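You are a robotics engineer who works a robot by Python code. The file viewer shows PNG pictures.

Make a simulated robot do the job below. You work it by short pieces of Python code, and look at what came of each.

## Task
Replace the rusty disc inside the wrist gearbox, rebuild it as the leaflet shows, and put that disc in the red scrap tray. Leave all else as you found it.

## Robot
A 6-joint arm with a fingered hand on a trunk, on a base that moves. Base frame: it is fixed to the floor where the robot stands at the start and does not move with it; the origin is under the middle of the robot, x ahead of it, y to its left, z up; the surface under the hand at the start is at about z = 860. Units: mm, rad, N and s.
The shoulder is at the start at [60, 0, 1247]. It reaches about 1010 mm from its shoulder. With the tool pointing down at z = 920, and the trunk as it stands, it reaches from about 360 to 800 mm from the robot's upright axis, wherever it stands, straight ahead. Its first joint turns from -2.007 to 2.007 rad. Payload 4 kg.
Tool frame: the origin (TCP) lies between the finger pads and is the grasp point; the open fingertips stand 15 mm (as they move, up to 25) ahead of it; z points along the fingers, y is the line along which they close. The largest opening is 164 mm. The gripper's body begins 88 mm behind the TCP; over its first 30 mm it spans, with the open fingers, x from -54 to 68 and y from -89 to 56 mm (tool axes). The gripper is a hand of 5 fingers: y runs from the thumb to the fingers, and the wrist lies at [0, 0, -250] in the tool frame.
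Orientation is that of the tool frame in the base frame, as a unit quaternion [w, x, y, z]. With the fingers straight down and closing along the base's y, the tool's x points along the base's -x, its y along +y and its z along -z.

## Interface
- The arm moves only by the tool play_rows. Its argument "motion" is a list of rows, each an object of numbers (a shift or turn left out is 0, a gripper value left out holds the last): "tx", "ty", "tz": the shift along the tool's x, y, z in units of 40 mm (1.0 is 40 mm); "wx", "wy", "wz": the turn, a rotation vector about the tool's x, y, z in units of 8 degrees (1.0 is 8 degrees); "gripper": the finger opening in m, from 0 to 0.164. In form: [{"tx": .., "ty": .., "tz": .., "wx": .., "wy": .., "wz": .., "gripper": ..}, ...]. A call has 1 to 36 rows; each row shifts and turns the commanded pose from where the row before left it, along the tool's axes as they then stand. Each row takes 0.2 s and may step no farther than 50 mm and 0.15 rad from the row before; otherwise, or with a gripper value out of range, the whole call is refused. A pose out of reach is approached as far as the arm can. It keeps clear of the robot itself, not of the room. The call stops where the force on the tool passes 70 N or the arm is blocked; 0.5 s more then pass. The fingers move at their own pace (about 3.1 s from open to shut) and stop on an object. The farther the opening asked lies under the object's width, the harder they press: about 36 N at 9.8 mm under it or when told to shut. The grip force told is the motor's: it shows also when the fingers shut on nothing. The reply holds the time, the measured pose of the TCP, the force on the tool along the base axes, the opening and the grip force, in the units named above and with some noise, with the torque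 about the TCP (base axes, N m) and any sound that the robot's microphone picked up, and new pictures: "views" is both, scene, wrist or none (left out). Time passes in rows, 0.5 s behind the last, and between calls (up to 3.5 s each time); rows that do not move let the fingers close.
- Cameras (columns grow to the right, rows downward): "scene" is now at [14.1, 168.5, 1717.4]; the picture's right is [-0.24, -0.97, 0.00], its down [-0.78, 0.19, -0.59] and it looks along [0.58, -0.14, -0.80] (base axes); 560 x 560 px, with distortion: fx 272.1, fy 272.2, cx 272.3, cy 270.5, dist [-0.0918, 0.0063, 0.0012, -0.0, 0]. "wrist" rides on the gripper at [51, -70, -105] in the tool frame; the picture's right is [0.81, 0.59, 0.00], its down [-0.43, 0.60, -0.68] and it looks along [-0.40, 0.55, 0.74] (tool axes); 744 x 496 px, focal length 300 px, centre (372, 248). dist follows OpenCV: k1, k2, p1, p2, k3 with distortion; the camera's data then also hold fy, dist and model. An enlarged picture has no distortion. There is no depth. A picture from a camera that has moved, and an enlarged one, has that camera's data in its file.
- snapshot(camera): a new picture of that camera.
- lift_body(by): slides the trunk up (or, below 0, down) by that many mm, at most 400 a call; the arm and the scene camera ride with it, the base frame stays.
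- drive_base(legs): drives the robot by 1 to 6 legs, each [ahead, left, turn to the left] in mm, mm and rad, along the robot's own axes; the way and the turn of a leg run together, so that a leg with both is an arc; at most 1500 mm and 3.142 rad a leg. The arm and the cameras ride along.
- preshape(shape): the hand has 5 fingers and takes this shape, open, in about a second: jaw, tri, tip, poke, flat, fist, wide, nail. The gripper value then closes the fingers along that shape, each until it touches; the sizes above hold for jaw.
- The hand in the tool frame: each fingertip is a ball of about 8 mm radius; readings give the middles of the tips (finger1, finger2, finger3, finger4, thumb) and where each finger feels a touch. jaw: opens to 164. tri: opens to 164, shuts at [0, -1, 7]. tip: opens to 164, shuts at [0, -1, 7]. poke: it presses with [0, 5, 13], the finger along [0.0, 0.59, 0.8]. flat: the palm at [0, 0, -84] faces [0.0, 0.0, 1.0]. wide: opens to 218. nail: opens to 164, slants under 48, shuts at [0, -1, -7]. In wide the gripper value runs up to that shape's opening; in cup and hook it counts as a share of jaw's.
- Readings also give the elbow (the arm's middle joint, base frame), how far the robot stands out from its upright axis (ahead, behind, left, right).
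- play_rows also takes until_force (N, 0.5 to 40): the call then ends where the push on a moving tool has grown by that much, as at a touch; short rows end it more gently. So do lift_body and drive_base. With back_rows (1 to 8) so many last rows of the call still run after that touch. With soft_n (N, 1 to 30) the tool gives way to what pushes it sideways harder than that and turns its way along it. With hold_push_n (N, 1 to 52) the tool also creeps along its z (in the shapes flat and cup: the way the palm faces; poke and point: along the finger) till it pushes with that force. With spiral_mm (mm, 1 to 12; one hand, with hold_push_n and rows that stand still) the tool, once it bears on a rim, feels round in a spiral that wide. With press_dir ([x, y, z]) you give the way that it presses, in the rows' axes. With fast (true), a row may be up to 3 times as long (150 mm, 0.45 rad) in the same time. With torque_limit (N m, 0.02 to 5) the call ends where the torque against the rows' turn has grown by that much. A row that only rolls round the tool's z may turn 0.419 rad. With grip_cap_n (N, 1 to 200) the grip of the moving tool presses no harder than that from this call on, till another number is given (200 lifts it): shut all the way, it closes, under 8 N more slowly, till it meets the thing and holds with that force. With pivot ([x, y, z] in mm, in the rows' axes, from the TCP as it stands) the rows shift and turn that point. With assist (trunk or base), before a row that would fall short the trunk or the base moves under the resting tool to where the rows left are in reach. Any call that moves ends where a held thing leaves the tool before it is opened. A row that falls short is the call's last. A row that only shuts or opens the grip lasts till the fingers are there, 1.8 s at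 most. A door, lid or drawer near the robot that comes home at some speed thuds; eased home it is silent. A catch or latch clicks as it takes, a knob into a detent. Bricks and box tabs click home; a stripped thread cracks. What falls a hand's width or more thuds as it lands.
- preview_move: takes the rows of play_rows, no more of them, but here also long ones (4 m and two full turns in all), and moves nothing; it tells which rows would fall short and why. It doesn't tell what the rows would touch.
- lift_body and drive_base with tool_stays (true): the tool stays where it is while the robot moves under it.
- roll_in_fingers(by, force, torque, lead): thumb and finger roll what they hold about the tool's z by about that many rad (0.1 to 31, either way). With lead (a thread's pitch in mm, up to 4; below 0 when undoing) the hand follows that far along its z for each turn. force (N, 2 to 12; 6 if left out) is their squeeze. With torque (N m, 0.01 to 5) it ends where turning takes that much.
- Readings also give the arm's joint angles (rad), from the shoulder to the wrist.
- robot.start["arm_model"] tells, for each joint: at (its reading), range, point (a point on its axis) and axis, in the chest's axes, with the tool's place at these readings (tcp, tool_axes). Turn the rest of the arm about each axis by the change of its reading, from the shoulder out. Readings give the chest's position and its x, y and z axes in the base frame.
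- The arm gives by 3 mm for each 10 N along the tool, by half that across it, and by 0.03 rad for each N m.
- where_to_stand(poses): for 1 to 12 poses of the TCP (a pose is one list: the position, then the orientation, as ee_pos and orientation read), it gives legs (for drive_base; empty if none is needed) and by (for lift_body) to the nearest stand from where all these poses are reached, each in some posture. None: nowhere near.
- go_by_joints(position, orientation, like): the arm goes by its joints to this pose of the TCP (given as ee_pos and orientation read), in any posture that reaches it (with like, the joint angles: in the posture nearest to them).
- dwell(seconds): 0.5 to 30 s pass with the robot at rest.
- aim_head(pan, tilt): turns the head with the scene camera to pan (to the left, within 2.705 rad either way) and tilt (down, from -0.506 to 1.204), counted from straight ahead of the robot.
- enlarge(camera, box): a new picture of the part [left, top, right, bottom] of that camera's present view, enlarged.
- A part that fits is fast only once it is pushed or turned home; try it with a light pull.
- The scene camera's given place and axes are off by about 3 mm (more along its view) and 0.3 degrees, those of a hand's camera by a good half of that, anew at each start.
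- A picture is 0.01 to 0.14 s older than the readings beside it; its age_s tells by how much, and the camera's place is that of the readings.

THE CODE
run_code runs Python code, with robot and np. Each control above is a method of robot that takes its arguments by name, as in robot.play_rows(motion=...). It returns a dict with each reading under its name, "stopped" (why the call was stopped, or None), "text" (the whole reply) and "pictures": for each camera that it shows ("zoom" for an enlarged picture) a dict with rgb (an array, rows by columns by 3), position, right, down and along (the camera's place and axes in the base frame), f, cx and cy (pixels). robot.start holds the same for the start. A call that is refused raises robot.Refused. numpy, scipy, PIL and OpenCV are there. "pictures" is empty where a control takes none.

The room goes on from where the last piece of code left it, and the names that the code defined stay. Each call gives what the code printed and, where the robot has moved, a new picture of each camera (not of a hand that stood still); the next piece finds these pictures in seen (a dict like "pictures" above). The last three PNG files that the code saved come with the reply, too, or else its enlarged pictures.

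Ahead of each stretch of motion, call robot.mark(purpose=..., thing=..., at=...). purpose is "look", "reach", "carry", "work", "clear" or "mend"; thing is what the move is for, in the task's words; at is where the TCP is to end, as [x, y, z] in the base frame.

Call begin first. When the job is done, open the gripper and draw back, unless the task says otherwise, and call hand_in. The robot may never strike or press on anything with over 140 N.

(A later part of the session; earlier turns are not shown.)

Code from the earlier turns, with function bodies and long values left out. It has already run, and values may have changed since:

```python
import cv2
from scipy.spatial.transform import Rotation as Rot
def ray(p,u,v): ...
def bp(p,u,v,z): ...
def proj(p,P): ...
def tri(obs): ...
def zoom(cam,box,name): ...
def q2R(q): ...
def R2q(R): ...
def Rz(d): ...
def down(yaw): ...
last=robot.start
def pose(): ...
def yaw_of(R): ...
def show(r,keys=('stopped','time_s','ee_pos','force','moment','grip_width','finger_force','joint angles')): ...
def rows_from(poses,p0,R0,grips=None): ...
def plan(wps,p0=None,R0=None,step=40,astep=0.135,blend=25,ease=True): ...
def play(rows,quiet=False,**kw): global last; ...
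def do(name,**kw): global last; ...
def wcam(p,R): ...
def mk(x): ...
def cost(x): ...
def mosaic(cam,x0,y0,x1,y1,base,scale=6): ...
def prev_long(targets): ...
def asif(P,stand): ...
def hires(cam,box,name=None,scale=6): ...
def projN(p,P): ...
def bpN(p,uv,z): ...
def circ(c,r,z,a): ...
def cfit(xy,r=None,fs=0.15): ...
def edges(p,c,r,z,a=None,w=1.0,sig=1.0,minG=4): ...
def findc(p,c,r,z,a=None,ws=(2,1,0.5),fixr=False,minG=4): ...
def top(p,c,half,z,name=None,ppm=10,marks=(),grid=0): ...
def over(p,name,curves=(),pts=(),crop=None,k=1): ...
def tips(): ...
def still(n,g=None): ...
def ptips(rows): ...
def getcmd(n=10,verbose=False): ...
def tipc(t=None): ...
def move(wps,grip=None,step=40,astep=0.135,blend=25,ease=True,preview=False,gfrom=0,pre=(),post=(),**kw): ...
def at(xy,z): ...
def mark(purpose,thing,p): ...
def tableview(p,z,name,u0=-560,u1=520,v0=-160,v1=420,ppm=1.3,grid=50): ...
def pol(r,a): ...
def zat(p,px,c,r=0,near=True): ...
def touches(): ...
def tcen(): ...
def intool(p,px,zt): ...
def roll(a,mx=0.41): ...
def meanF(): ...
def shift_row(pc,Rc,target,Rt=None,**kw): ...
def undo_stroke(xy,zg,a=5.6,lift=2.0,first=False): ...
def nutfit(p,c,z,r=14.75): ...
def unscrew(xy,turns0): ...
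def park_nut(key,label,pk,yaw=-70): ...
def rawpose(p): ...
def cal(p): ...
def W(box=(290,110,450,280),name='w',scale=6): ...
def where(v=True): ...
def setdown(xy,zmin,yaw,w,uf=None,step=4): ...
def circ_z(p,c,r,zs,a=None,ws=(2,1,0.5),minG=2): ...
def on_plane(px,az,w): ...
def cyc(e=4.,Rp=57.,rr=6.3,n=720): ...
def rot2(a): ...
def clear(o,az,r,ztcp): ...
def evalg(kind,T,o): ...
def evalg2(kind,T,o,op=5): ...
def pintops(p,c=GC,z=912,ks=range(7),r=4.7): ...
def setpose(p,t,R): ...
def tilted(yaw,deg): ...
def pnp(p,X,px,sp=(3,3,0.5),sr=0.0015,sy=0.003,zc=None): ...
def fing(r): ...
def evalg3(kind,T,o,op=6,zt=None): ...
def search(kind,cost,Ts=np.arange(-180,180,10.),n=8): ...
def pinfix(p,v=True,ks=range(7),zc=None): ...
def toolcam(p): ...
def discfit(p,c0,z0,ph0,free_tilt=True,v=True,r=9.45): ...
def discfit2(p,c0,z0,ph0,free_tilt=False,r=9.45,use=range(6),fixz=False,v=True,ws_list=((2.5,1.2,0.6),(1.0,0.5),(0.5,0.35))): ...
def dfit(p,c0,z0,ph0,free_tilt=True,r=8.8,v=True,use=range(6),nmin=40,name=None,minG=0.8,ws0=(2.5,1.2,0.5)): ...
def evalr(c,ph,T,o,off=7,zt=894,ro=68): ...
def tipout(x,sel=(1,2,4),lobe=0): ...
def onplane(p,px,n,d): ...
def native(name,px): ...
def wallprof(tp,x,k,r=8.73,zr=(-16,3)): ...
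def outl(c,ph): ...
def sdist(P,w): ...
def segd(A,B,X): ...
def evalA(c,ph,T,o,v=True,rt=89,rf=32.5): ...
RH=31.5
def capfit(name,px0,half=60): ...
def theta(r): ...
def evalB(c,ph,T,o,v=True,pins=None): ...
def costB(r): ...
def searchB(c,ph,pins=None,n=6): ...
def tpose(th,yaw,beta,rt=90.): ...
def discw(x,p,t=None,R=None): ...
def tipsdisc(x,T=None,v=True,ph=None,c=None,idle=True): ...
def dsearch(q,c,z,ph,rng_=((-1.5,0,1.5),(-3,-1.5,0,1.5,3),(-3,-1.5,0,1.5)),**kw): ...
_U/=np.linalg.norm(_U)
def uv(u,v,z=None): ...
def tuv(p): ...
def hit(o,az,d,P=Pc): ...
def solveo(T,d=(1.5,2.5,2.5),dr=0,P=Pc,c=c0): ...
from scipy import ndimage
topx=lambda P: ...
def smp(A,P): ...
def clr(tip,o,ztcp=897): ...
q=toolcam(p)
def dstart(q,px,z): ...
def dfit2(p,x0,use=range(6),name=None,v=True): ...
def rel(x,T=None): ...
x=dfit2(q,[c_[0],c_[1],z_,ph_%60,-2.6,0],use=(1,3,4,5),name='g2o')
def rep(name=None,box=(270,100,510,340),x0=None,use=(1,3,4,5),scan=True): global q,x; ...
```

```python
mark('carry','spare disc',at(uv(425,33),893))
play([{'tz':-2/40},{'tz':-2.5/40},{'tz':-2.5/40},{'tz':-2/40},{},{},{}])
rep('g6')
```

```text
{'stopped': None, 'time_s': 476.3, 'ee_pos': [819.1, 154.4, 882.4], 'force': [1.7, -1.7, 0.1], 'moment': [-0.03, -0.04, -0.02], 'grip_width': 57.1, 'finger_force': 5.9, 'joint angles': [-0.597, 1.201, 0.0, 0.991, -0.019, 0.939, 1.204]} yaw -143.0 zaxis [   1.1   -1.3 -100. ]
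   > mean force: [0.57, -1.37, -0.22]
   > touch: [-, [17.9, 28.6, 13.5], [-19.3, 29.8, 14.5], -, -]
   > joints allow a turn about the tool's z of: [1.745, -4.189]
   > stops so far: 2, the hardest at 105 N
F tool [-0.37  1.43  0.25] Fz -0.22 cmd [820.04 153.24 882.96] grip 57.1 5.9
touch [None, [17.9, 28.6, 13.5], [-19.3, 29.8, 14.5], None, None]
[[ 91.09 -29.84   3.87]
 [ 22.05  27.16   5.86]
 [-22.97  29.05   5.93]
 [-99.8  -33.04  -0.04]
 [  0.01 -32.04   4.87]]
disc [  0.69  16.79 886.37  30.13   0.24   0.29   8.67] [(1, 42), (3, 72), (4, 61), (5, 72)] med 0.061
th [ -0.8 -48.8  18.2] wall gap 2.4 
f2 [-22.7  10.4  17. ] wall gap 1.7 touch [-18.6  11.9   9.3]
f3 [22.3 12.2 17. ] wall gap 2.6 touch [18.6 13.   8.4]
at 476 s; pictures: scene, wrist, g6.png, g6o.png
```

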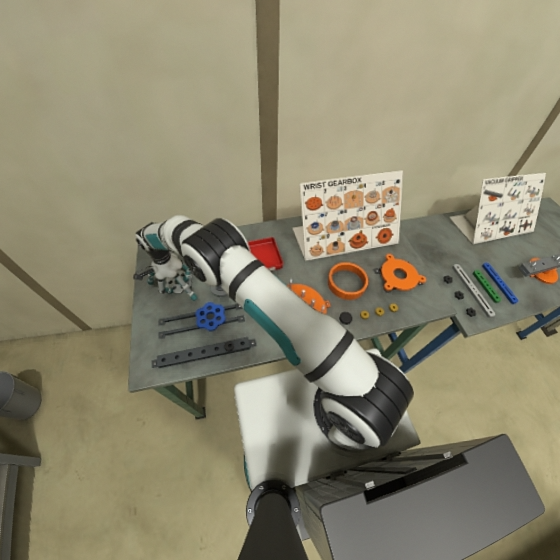

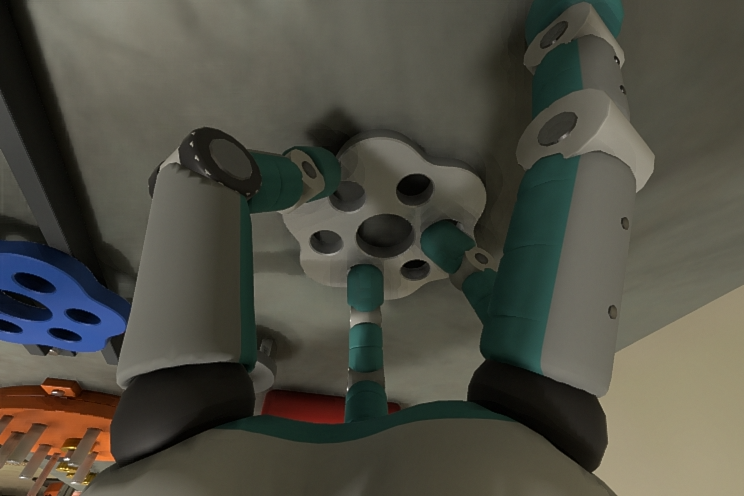

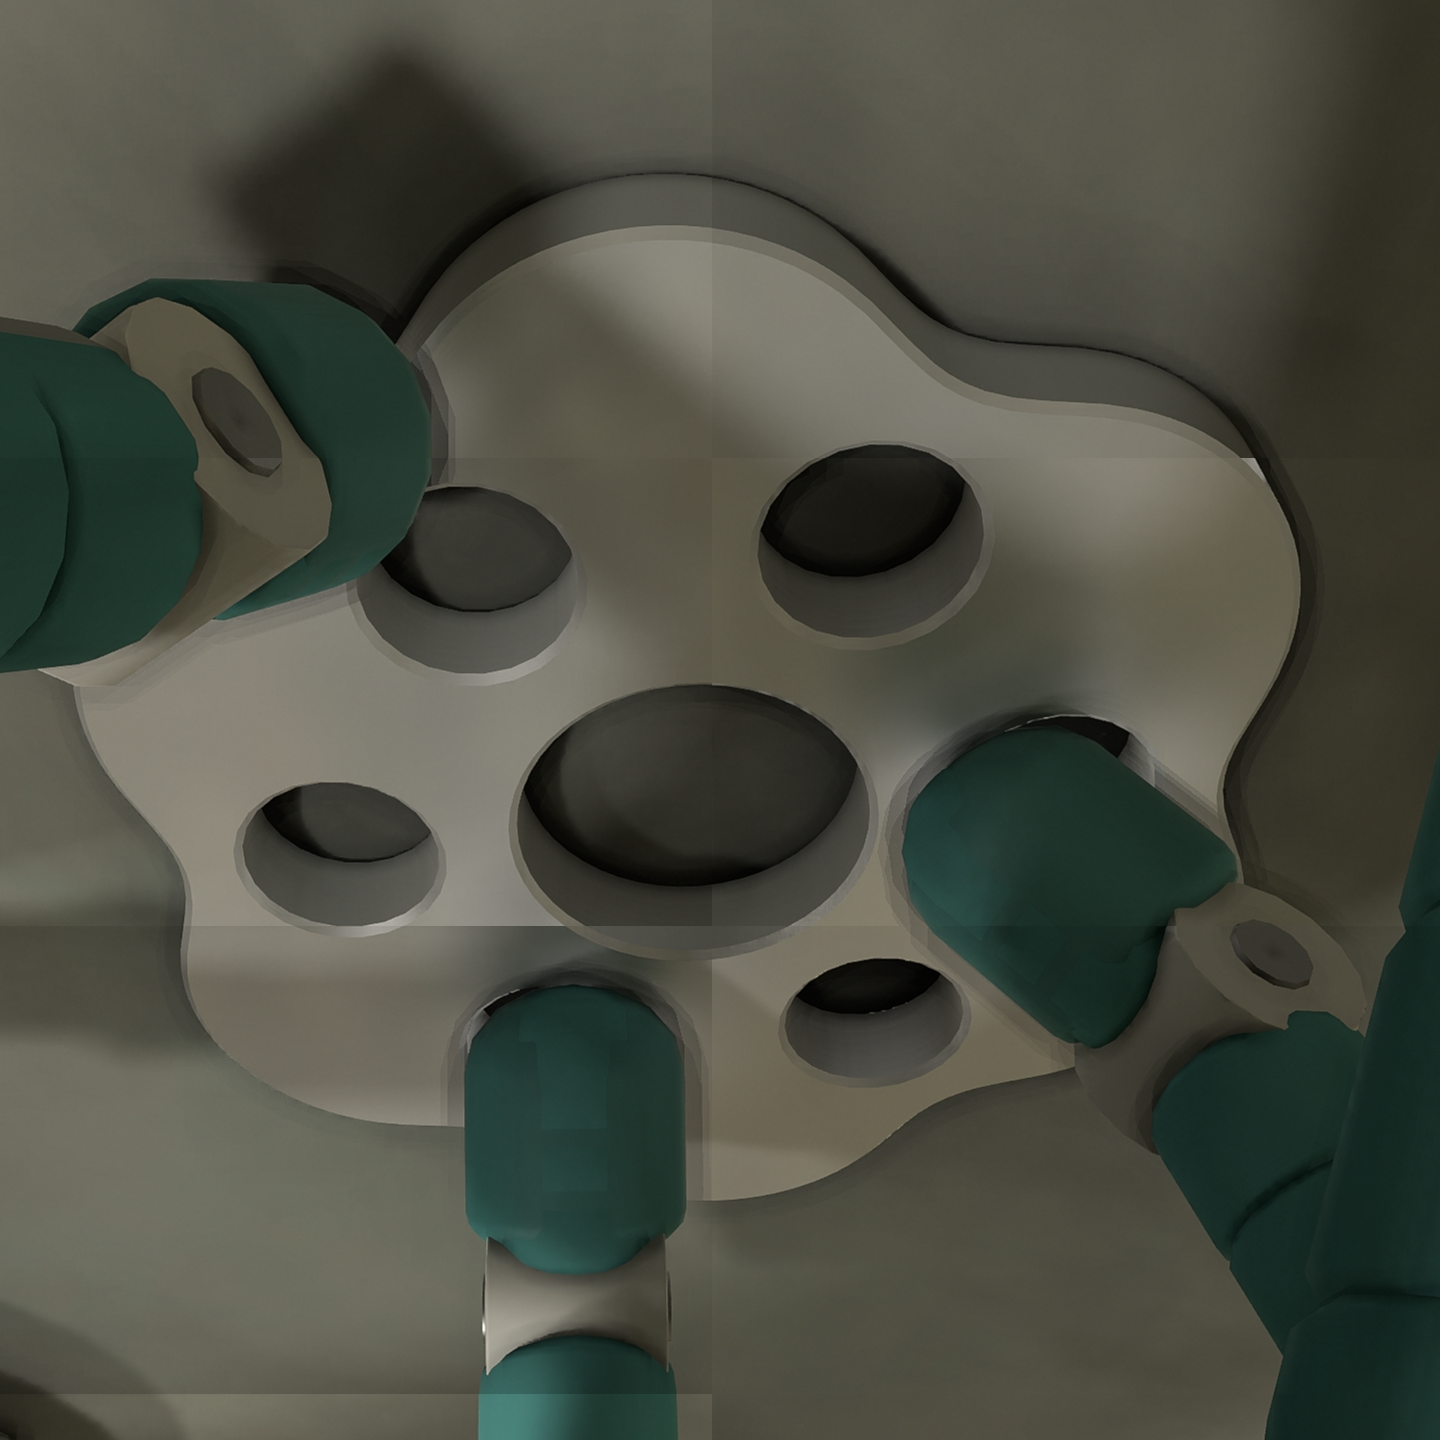

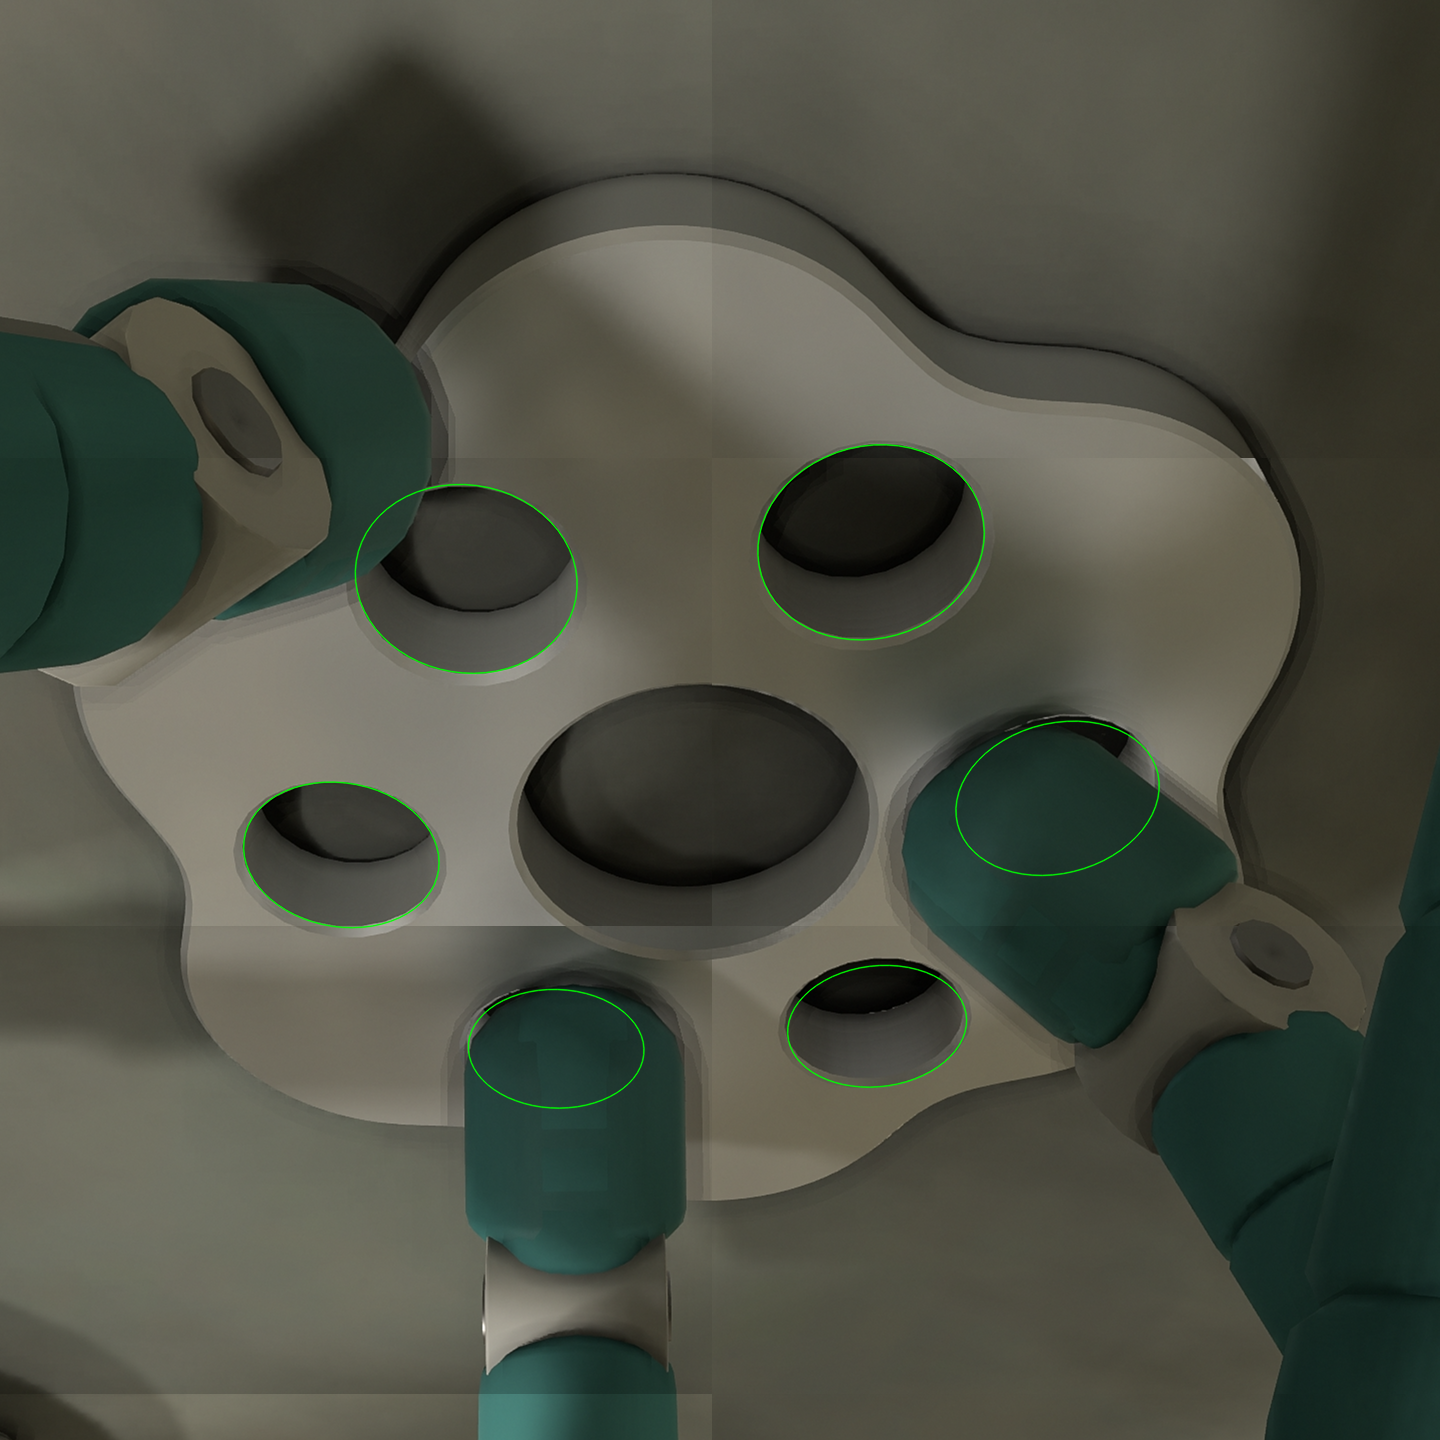

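```python
x=dfit2(q,[0.9,17.3,885.8,30,-1.9,-0.4],use=(1,3,4,5))
pc,Rc,_=getcmd();y0=yaw_of(Rc);t,R=rawpose(robot.snapshot(camera='wrist')['pictures']['wrist'])
cw,nw=discw(x+np.array([-0.5,-0.8,1.0,0,0,0,0]),q,t,R);print('disc',cw,nw,'true',t,'cmd',pc,'hole az',x[3]+yaw_of(R))
cSc=cw[:2]+(pc-t)[:2]
YX=yaw_of(R)+(x[3]-30)-30
RX=tilted(YX,1.0)
tX=cSc-43.2*rot2(YX)[:,1]
print(cSc,YX,tX)
mark('mend','spare disc',at(tX,875))
ey=Rc[:2,1]
play([{'ty':-3/40,'gripper':0.068},{'ty':-3/40,'tz':-3/40,'gripper':0.077},{'tz':-6/40}],quiet=True)
move([(at(tX,893),RX),(at(tX,888),RX)],grip=86,step=12,blend=2,post=[{}])
t,R,pc,Rc=where()
q=toolcam(W((290,160,540,360),'g7',6))
```

```text
disc [  0.83  16.93 885.69  29.92  -1.81  -0.42   8.67] [(1, 72), (3, 72), (4, 59), (5, 72)] med 0.020
disc [828.45 141.11 868.44] [0. 0. 1.] true [818.89 154.39 881.46] cmd [819.97 153.36 883.02] hole az -113.20525949451503
[829.53 140.08] -173.20525949451505 [824.42 182.98]
{'stopped': None, 'time_s': 479.5, 'ee_pos': [824.9, 182.6, 888.4], 'force': [0.3, 0.6, -0.4], 'moment': [0.0, -0.01, 0.01], 'grip_width': 85.4, 'finger_force': 0.0, 'joint angles': [-0.625, 1.239, 0.0, 0.899, 0.016, 0.997, 1.733]} yaw -172.9 zaxis [   0.1    1.6 -100. ]
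   > joints allow a turn about the tool's z of: [1.222, -4.712]
   > stops so far: 2, the hardest at 105 N
true [824.83 183.04 888.04] yaw -173.09 tilt [0.08 1.45] | cmd [824.38 183.06 888.22] yaw -173.31 | true-cmd [ 0.45 -0.01 -0.19]
at 480 s; pictures: scene, wrist, g7.png
```

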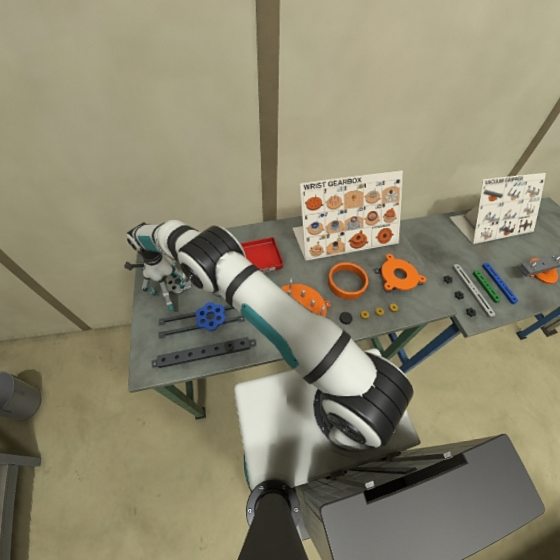

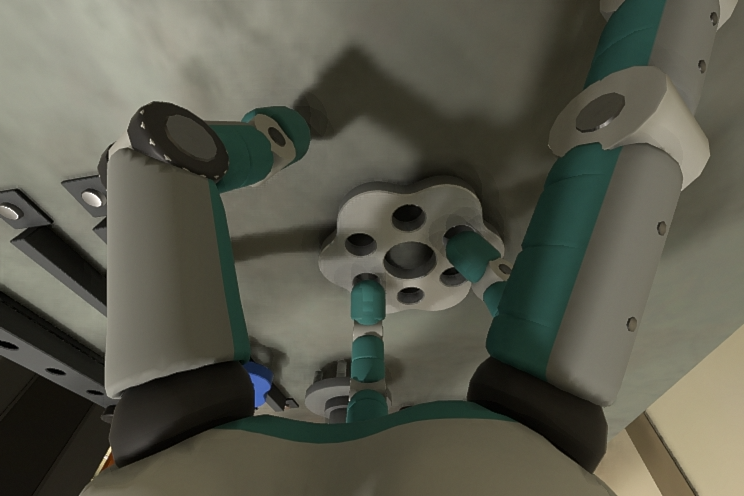

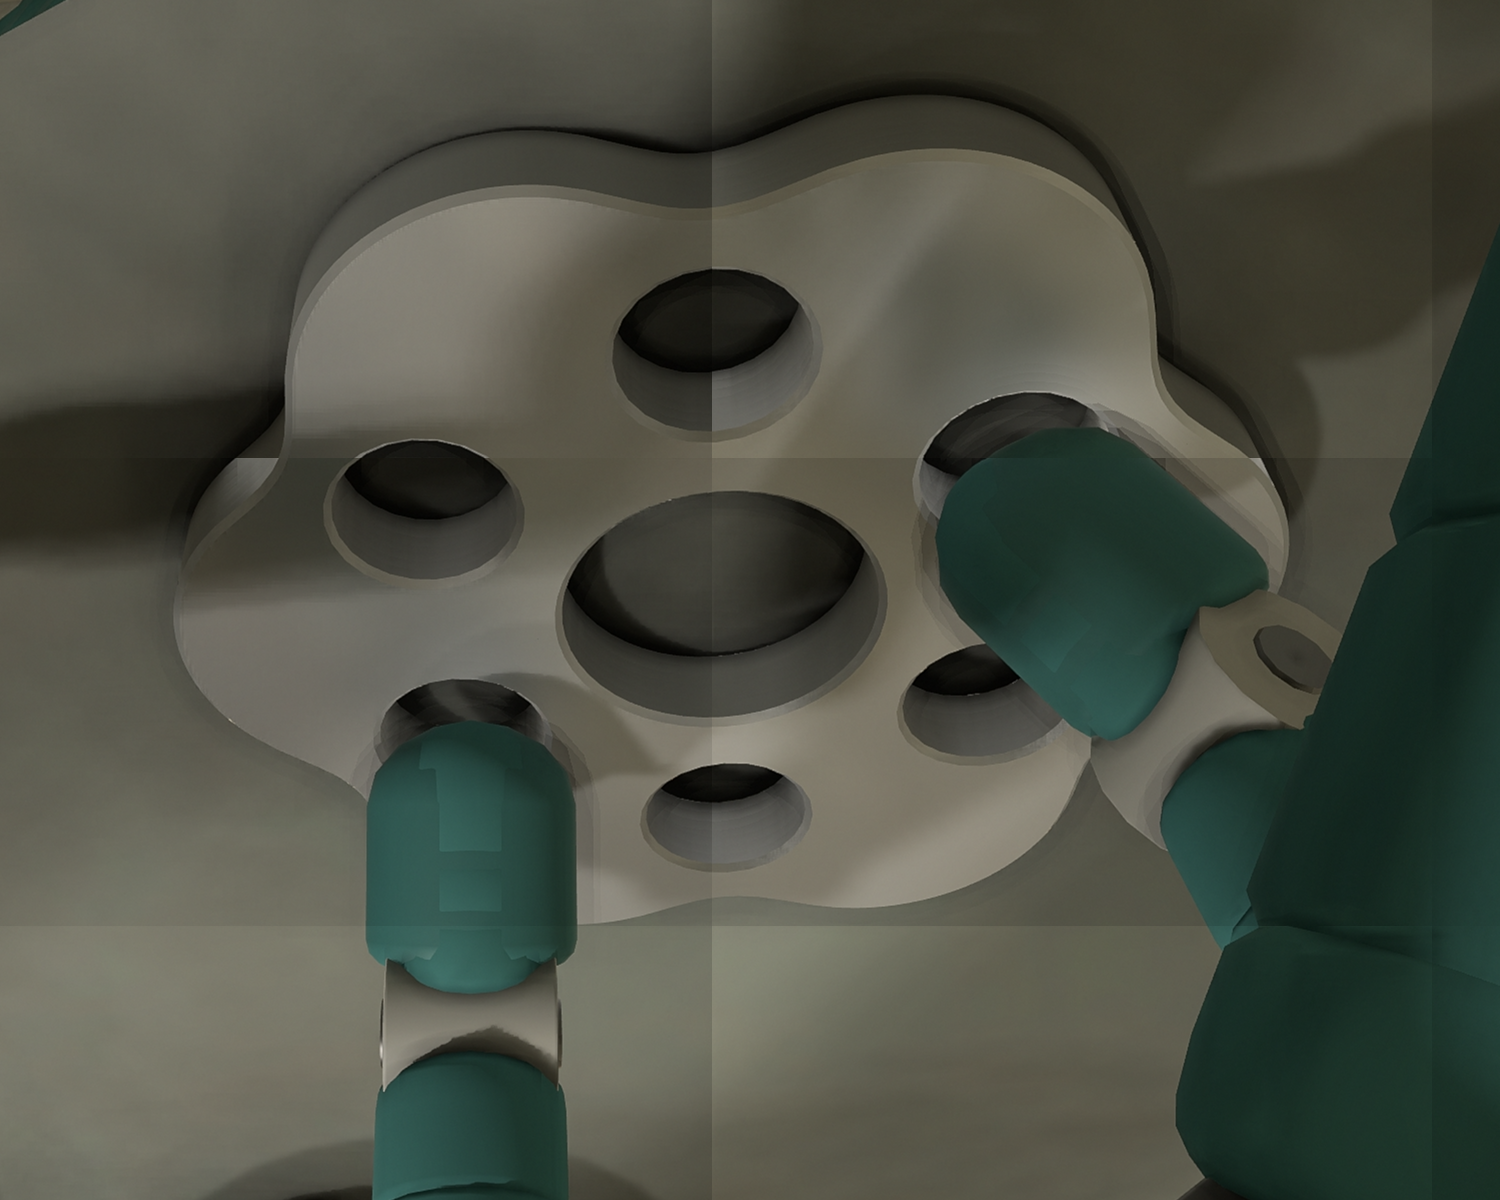

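```python
x=dfit2(q,[0.3,43.5,881,0.1,1.5,0],use=(1,2,4,5))
T=getcmd()[2];print(T)
dx=-(x[0]-0.4);dy=(x[1]-0.7)-43.0
print(dx,dy)
assert abs(dx)<3 and abs(dy)<3
play([{'tx':dx/40,'ty':dy/40,'tz':2/40}]+[{'tz':3.5/40}]*2+[{'tz':2/40}]*4,until_force=5)
print(touches(),tips())
```

```text
disc [  0.58  43.44 881.23  -0.67   1.88  -0.18   8.67] [(1, 24), (2, 31), (4, 31), (5, 37)] med 0.121
[[ 113.2   -36.94  -10.88]
 [  30.     40.18    5.91]
 [ -30.11   41.15    7.21]
 [-108.    -34.99   -6.89]
 [  -0.06  -50.99    7.16]]
-0.17879843684981134 -0.2569736035774781
{'stopped': "stopped in row 7: the force on the tool changed by as much as was asked; the commanded pose now lies on the row's line, as far along as the tool got", 'time_s': 481.5, 'ee_pos': [823.3, 184.6, 876.5], 'force': [-0.1, -0.3, 2.2], 'moment': [-0.09, -0.05, -0.02], 'grip_width': 86.3, 'finger_force': 0.1, 'joint angles': [-0.627, 1.262, 0.0, 0.887, 0.012, 0.986, 1.738]} yaw -172.9 zaxis [   0.1    1.2 -100. ]
   > touch: [-, [29.4, 42.8, 12.0], [-26.9, 38.6, 7.5], -, -]
   > joints allow a turn about the tool's z of: [1.222, -4.712]
   > stops so far: 2, the hardest at 105 N
   > stopped in row 7: the force on the tool changed by as much as was asked; the commanded pose now lies on the row's line, as far along as the tool got
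[None, [29.4, 42.8, 12.0], [-26.9, 38.6, 7.5], None, None] [[ 113.   -36.9  -10.5]
 [  29.8   40.8    6.5]
 [ -30.8   42.1    7. ]
 [-108.1  -34.5   -6.9]
 [  -0.2  -50.5    6.7]]
at 481 s; pictures: scene, wrist
```

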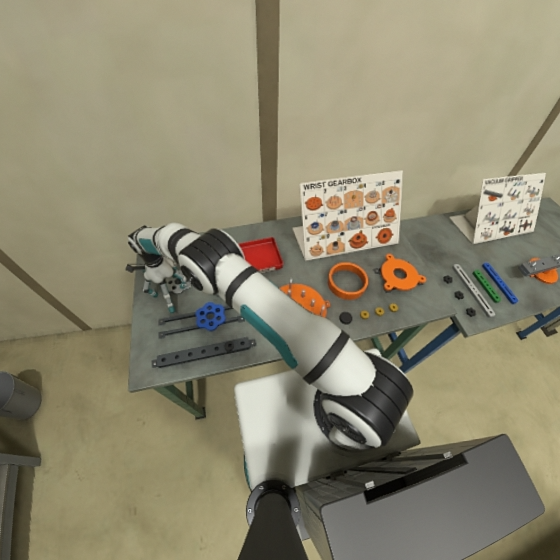

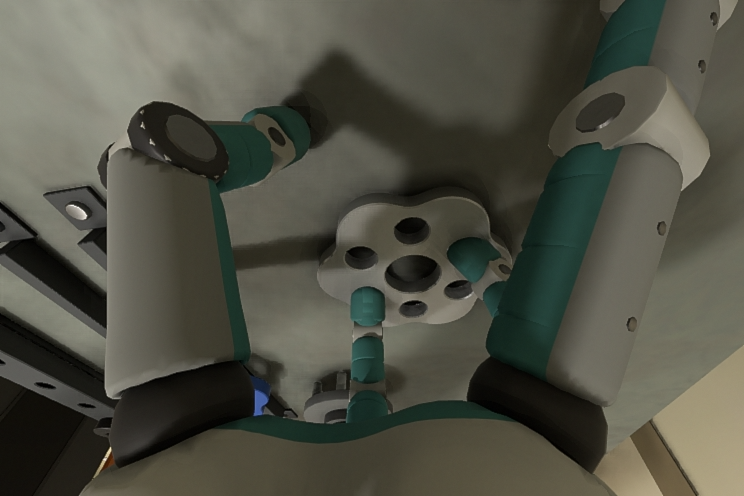

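```python
def spread_rows(o0,o1,n,dz=0.,xh=(30.5,34.5)):
    pc,Rc,_=getcmd();ey=Rc[:,1].copy();ey[2]=0;ey/=np.linalg.norm(ey)
    os_=np.linspace(o0,o1,n+1);r=os_/2+8.1
    xs=np.minimum(0.585*r,np.interp(os_,[86,110],xh));ys=np.sqrt(r**2-xs**2)
    rows=[]
    for i in range(n):
        d=Rc.T@(-(ys[i+1]-ys[i])*ey+np.array([0,0,-dz/n]))/40
        rows.append({'tx':float(d[0]),'ty':float(d[1]),'tz':float(d[2]),'gripper':float(os_[i+1]/1000)})
    return rows
play(spread_rows(86,152,8,dz=2.0)+[{},{},{},{}])
def relx(x,T=None):
    T=getcmd()[2] if T is None else T
    ph=(x[3]+30)%60-30
    Rr=Rot.from_rotvec([x[4]/100,x[5]/100,0]).as_matrix()@Rz(ph);C=touches()
    f=lambda w:Rr.T@(np.array([-w[0],w[1],900-w[2]])-x[:3])+[0,0,9.27]
    for i in (1,2):
        w=f(T[i]);hc=np.array([np.sign(w[0])*31.5,0]);g=8.67-np.linalg.norm(w[:2]-hc)
        print(['f1','f2','f3','f4','th'][i],w.round(1),'wall gap %.1f'%g,'' if C[i] is None else 'touch %s'%f(C[i]).round(1))
rel0=rel;rel=relx
rep('g8',box=(330,200,570,390),x0=[0.5,79,893,0,1.5,0],use=(1,2,4,5))
```

```text
{'stopped': None, 'time_s': 484.4, 'ee_pos': [819.6, 219.7, 878.1], 'force': [-0.3, 2.8, 4.8], 'moment': [-0.23, 0.21, -0.03], 'grip_width': 148.5, 'finger_force': 0.0, 'joint angles': [-0.677, 1.295, 0.0, 0.82, 0.007, 1.021, 1.791]} yaw -173.0 zaxis [   0.2    0.4 -100. ]
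   > mean force: [0.04, 2.18, 5.75]
   > touch: [-, [39.0, 74.2, 8.7], [-39.4, 72.1, 9.1], -, -]
   > joints allow a turn about the tool's z of: [1.222, -4.712]
   > stops so far: 2, the hardest at 105 N
F tool [ 0.3  -2.25 -5.71] Fz 5.75 cmd [820.17 218.24 874.29] grip 148.5 0.0
touch [None, [39.0, 74.2, 8.7], [-39.4, 72.1, 9.1], None, None]
[[ 113.05  -37.02  -11.05]
 [  30.71   71.82    8.09]
 [ -32.23   71.51    8.14]
 [-108.13  -35.13   -7.05]
 [  -0.12  -84.      7.05]]
disc [ -1.47  79.21 898.6   -1.98   1.14  -0.07   8.67] [(1, 44), (2, 38), (4, 33), (5, 32)] med 0.088
f2 [-29.   -8.5   2.7] wall gap -0.2 touch [-37.3  -6.4   2.1]
f3 [33.9 -6.6  2.6] wall gap 1.6 touch [41.1 -5.8  1.6]
at 485 s; pictures: scene, wrist, g8.png, g8o.png
```

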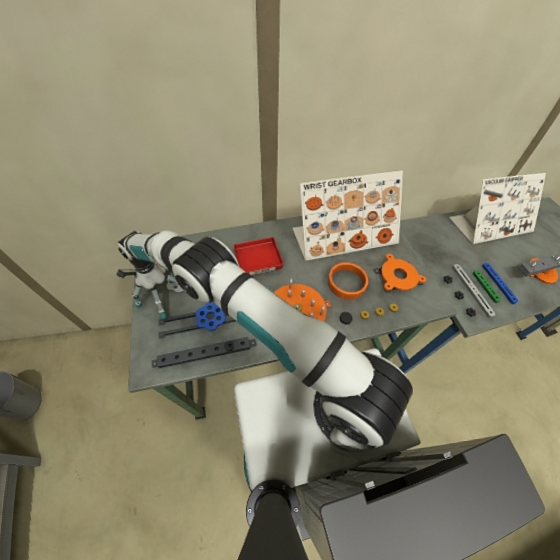

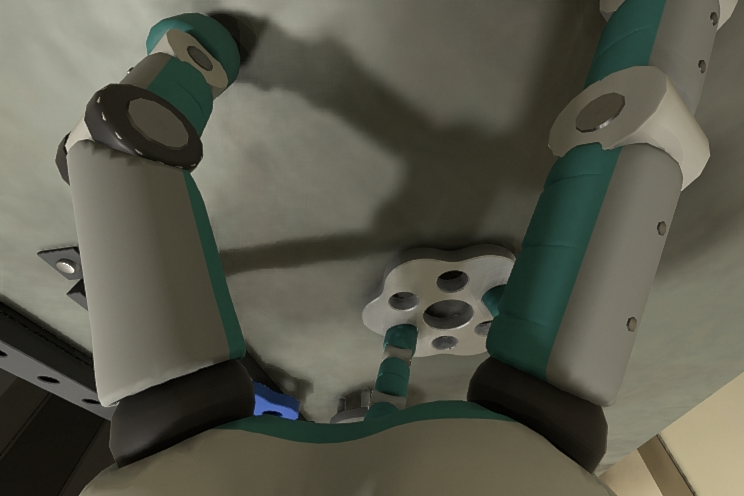

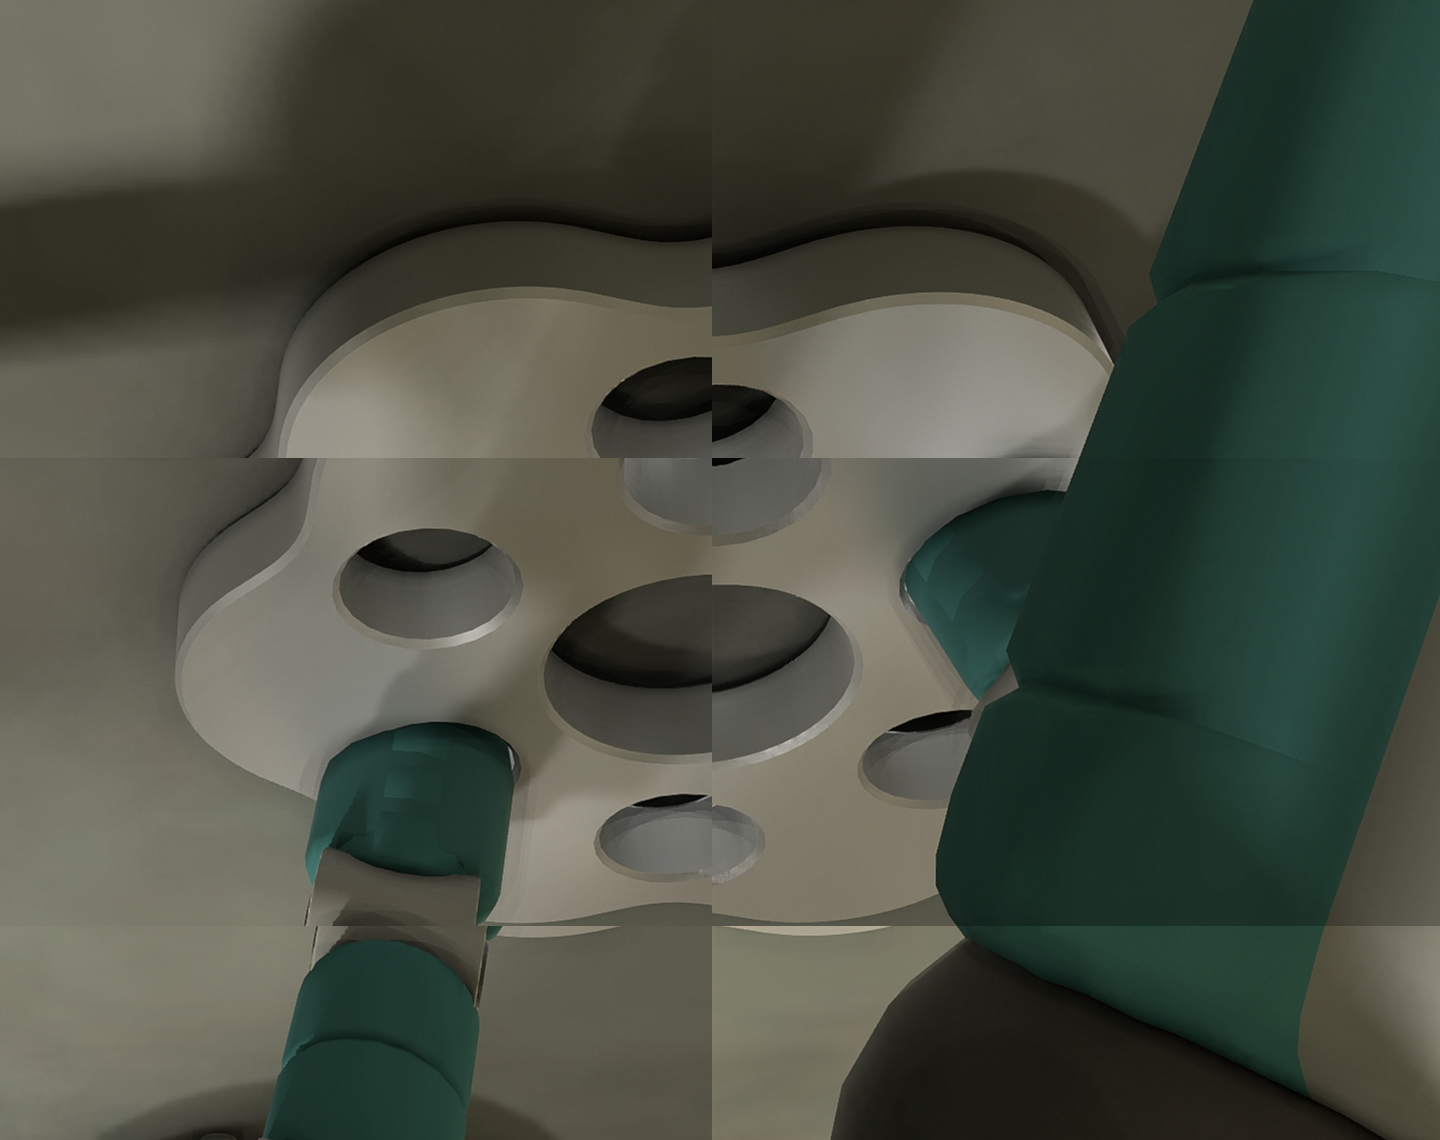

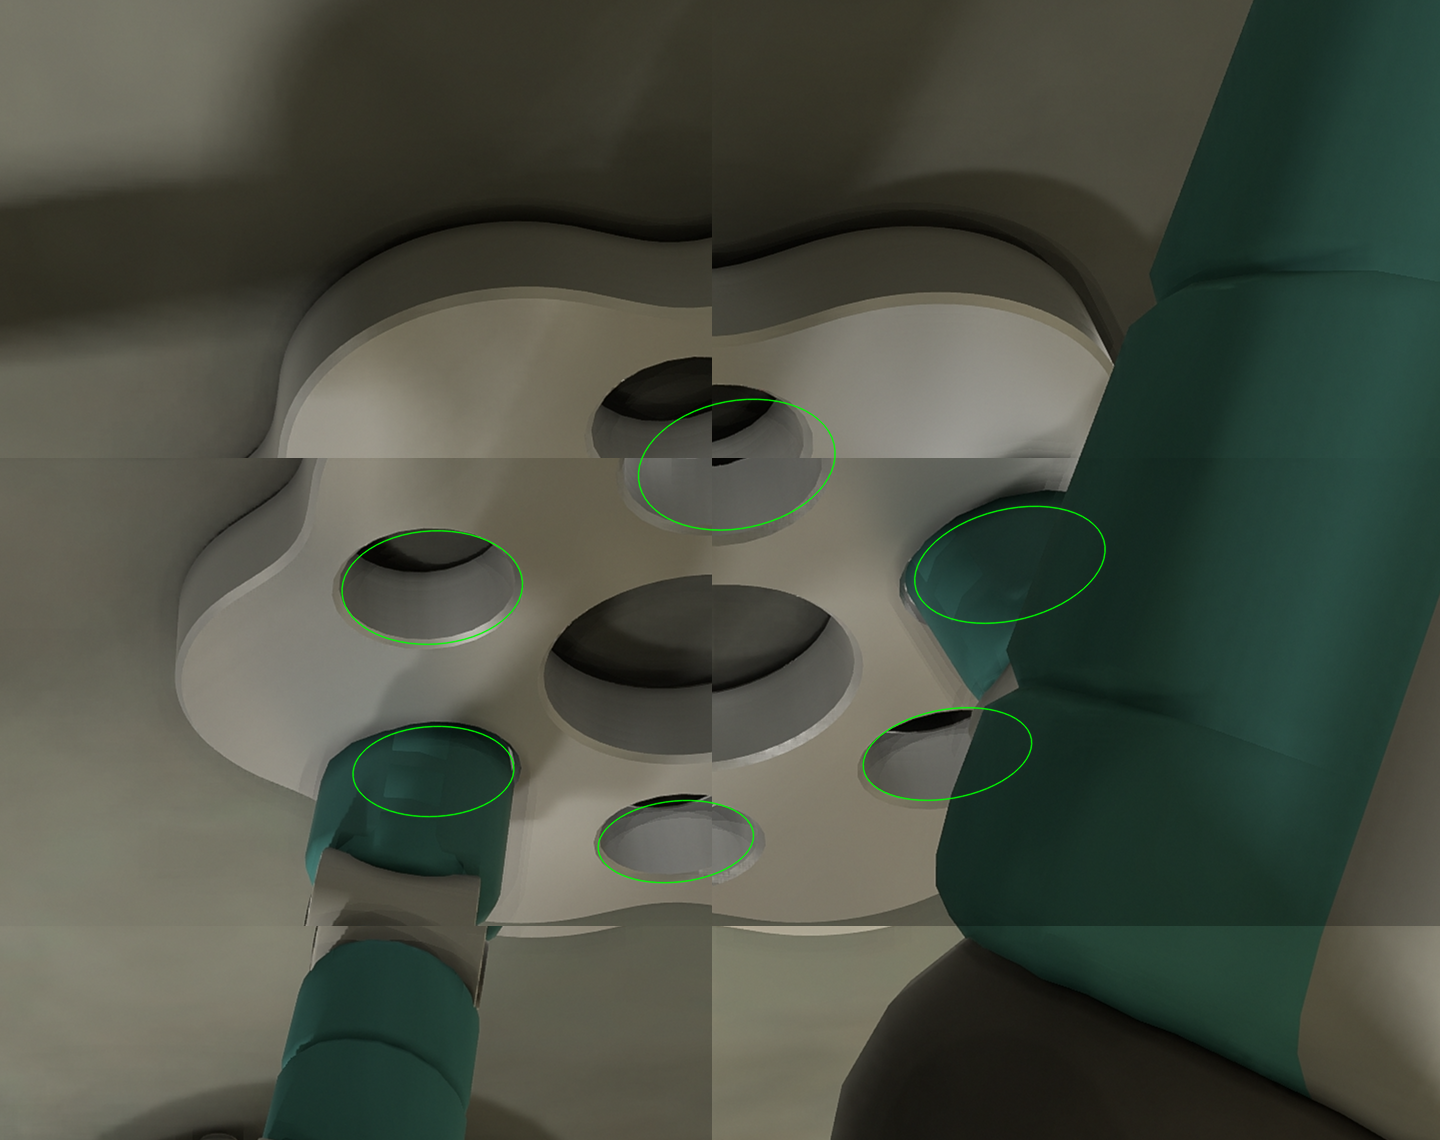

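```python
last=robot.snapshot(camera='wrist') if False else last
s=robot.snapshot(camera='wrist');print(s['text'])
q=toolcam(W((330,200,570,390),'g9',6))
```

```text
taken
at 485 s; pictures: g9.png
```

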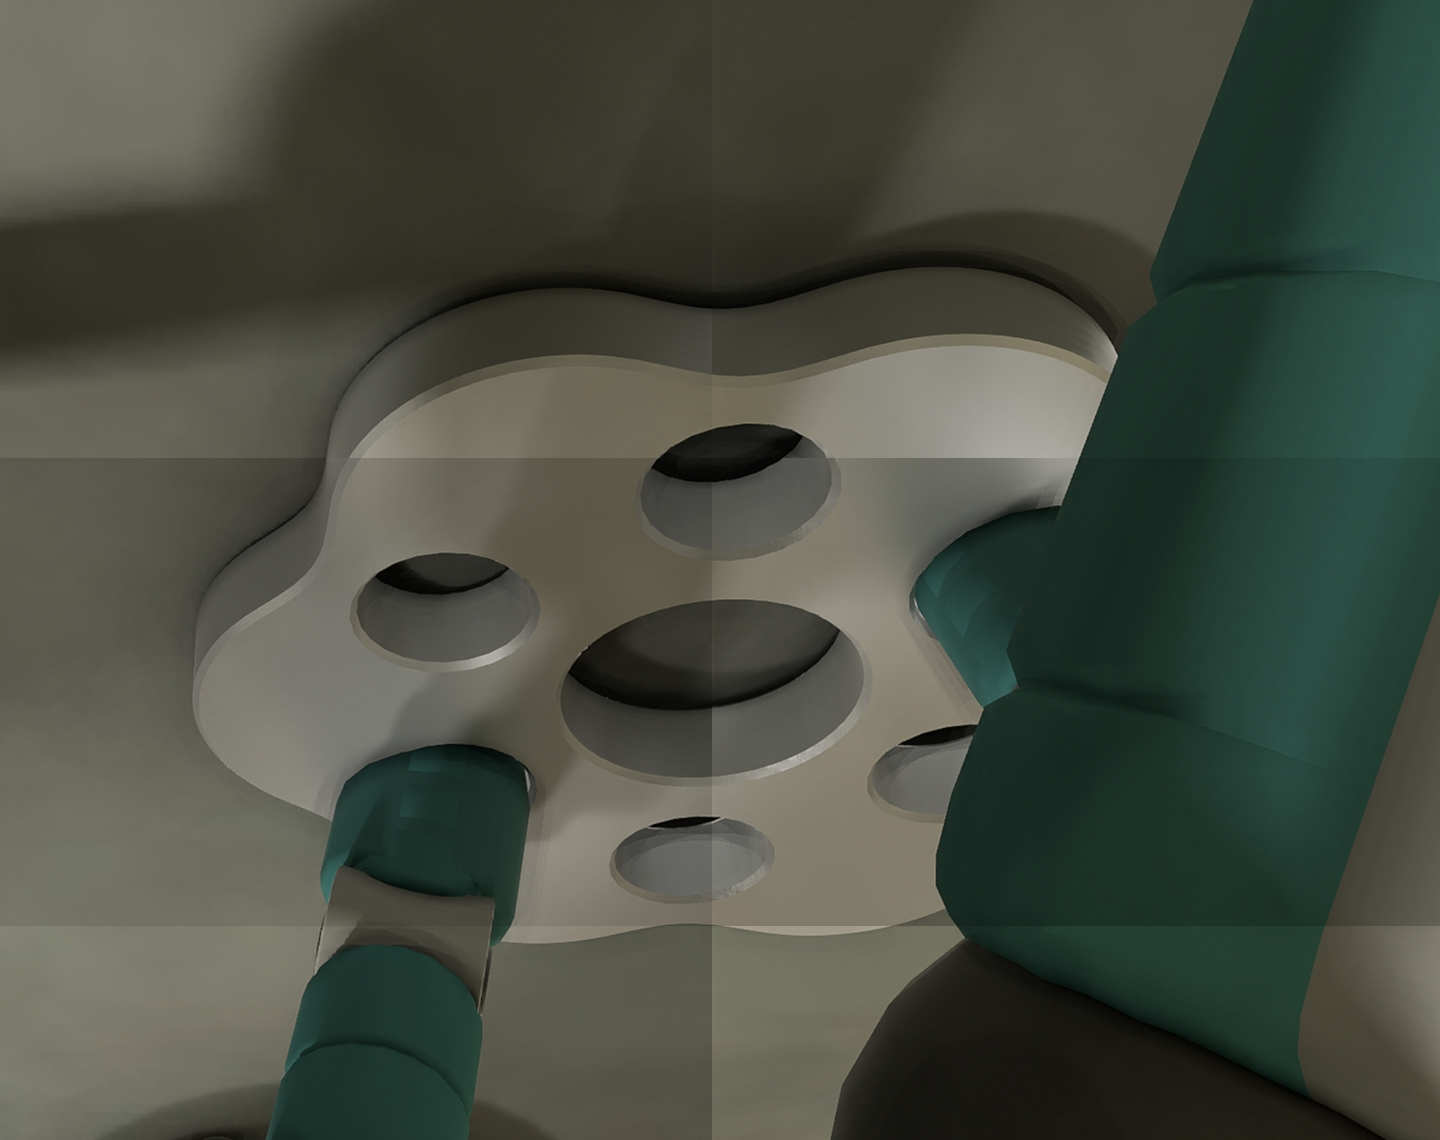

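```python
c_,z_,ph_=dstart(q,[(738,491),(1003,572),(958,768),(692,857),(447,788),(446,608)],893);print(c_,z_,ph_)
x=dfit2(q,[c_[0],c_[1],z_,ph_,0.6,0],use=(1,2,4,5));relx(x)
tBar=uv(435,-79.5)
mark('carry','spare disc',at(tBar+79*_U,894))
play([{'tz':-3/40},{'tz':-3/40},{'tz':-3/40},{'tz':-3/40},{},{},{},{}])
rep('g10',box=(330,200,570,390),use=(1,2,4,5))
print(last['moment'])
```

```text
[-1.38 81.19] 899.3322144793663 -0.5526347546223936
disc [ -0.02  84.75 896.9   -0.62   2.79   0.54   8.67] [(1, 60), (2, 34), (4, 66), (5, 68)] med 0.035
f2 [-31.9  -4.8   6.6] wall gap 3.8 touch [-38.8 -11.1   3.8]
f3 [31.1 -4.4  7. ] wall gap 4.3 touch [ 39.6 -12.4   3.8]
{'stopped': None, 'time_s': 487.1, 'ee_pos': [819.7, 218.8, 884.1], 'force': [-0.5, -0.1, -3.6], 'moment': [0.41, 0.05, -0.04], 'grip_width': 151.6, 'finger_force': 0.0, 'joint angles': [-0.67, 1.265, 0.0, 0.853, 0.028, 1.012, 1.773]} yaw -173.0 zaxis [  -0.3    2.4 -100. ]
   > mean force: [-0.14, 0.02, -4.25]
   > touch: [-, [40.4, 84.4, 3.6], [-39.5, 83.7, 2.7], -, -]
   > joints allow a turn about the tool's z of: [1.222, -4.712]
   > stops so far: 2, the hardest at 105 N
F tool [-0.14  0.03  4.25] Fz -4.25 cmd [819.93 218.06 886.54] grip 151.6 0.0
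touch [None, [40.4, 84.4, 3.6], [-39.5, 83.7, 2.7], None, None]
[[ 112.96  -36.91  -10.8 ]
 [  32.17   81.96    4.14]
 [ -30.74   82.23    3.29]
 [-109.05  -34.84   -6.79]
 [   0.03  -83.87    7.19]]
disc [ -1.89  79.67 902.1   -0.65   3.21   0.43   8.67] [(1, 36), (2, 12), (4, 51), (5, 34)] med 0.101
f2 [-30.3   1.7   2.8] wall gap 6.5 touch [-38.5   4.1   3.3]
f3 [32.6  2.8  3.9] wall gap 5.7 touch [41.4  4.3  4.5]
[0.41, 0.05, -0.04]
at 487 s; pictures: scene, wrist, g10.png, g10o.png
```

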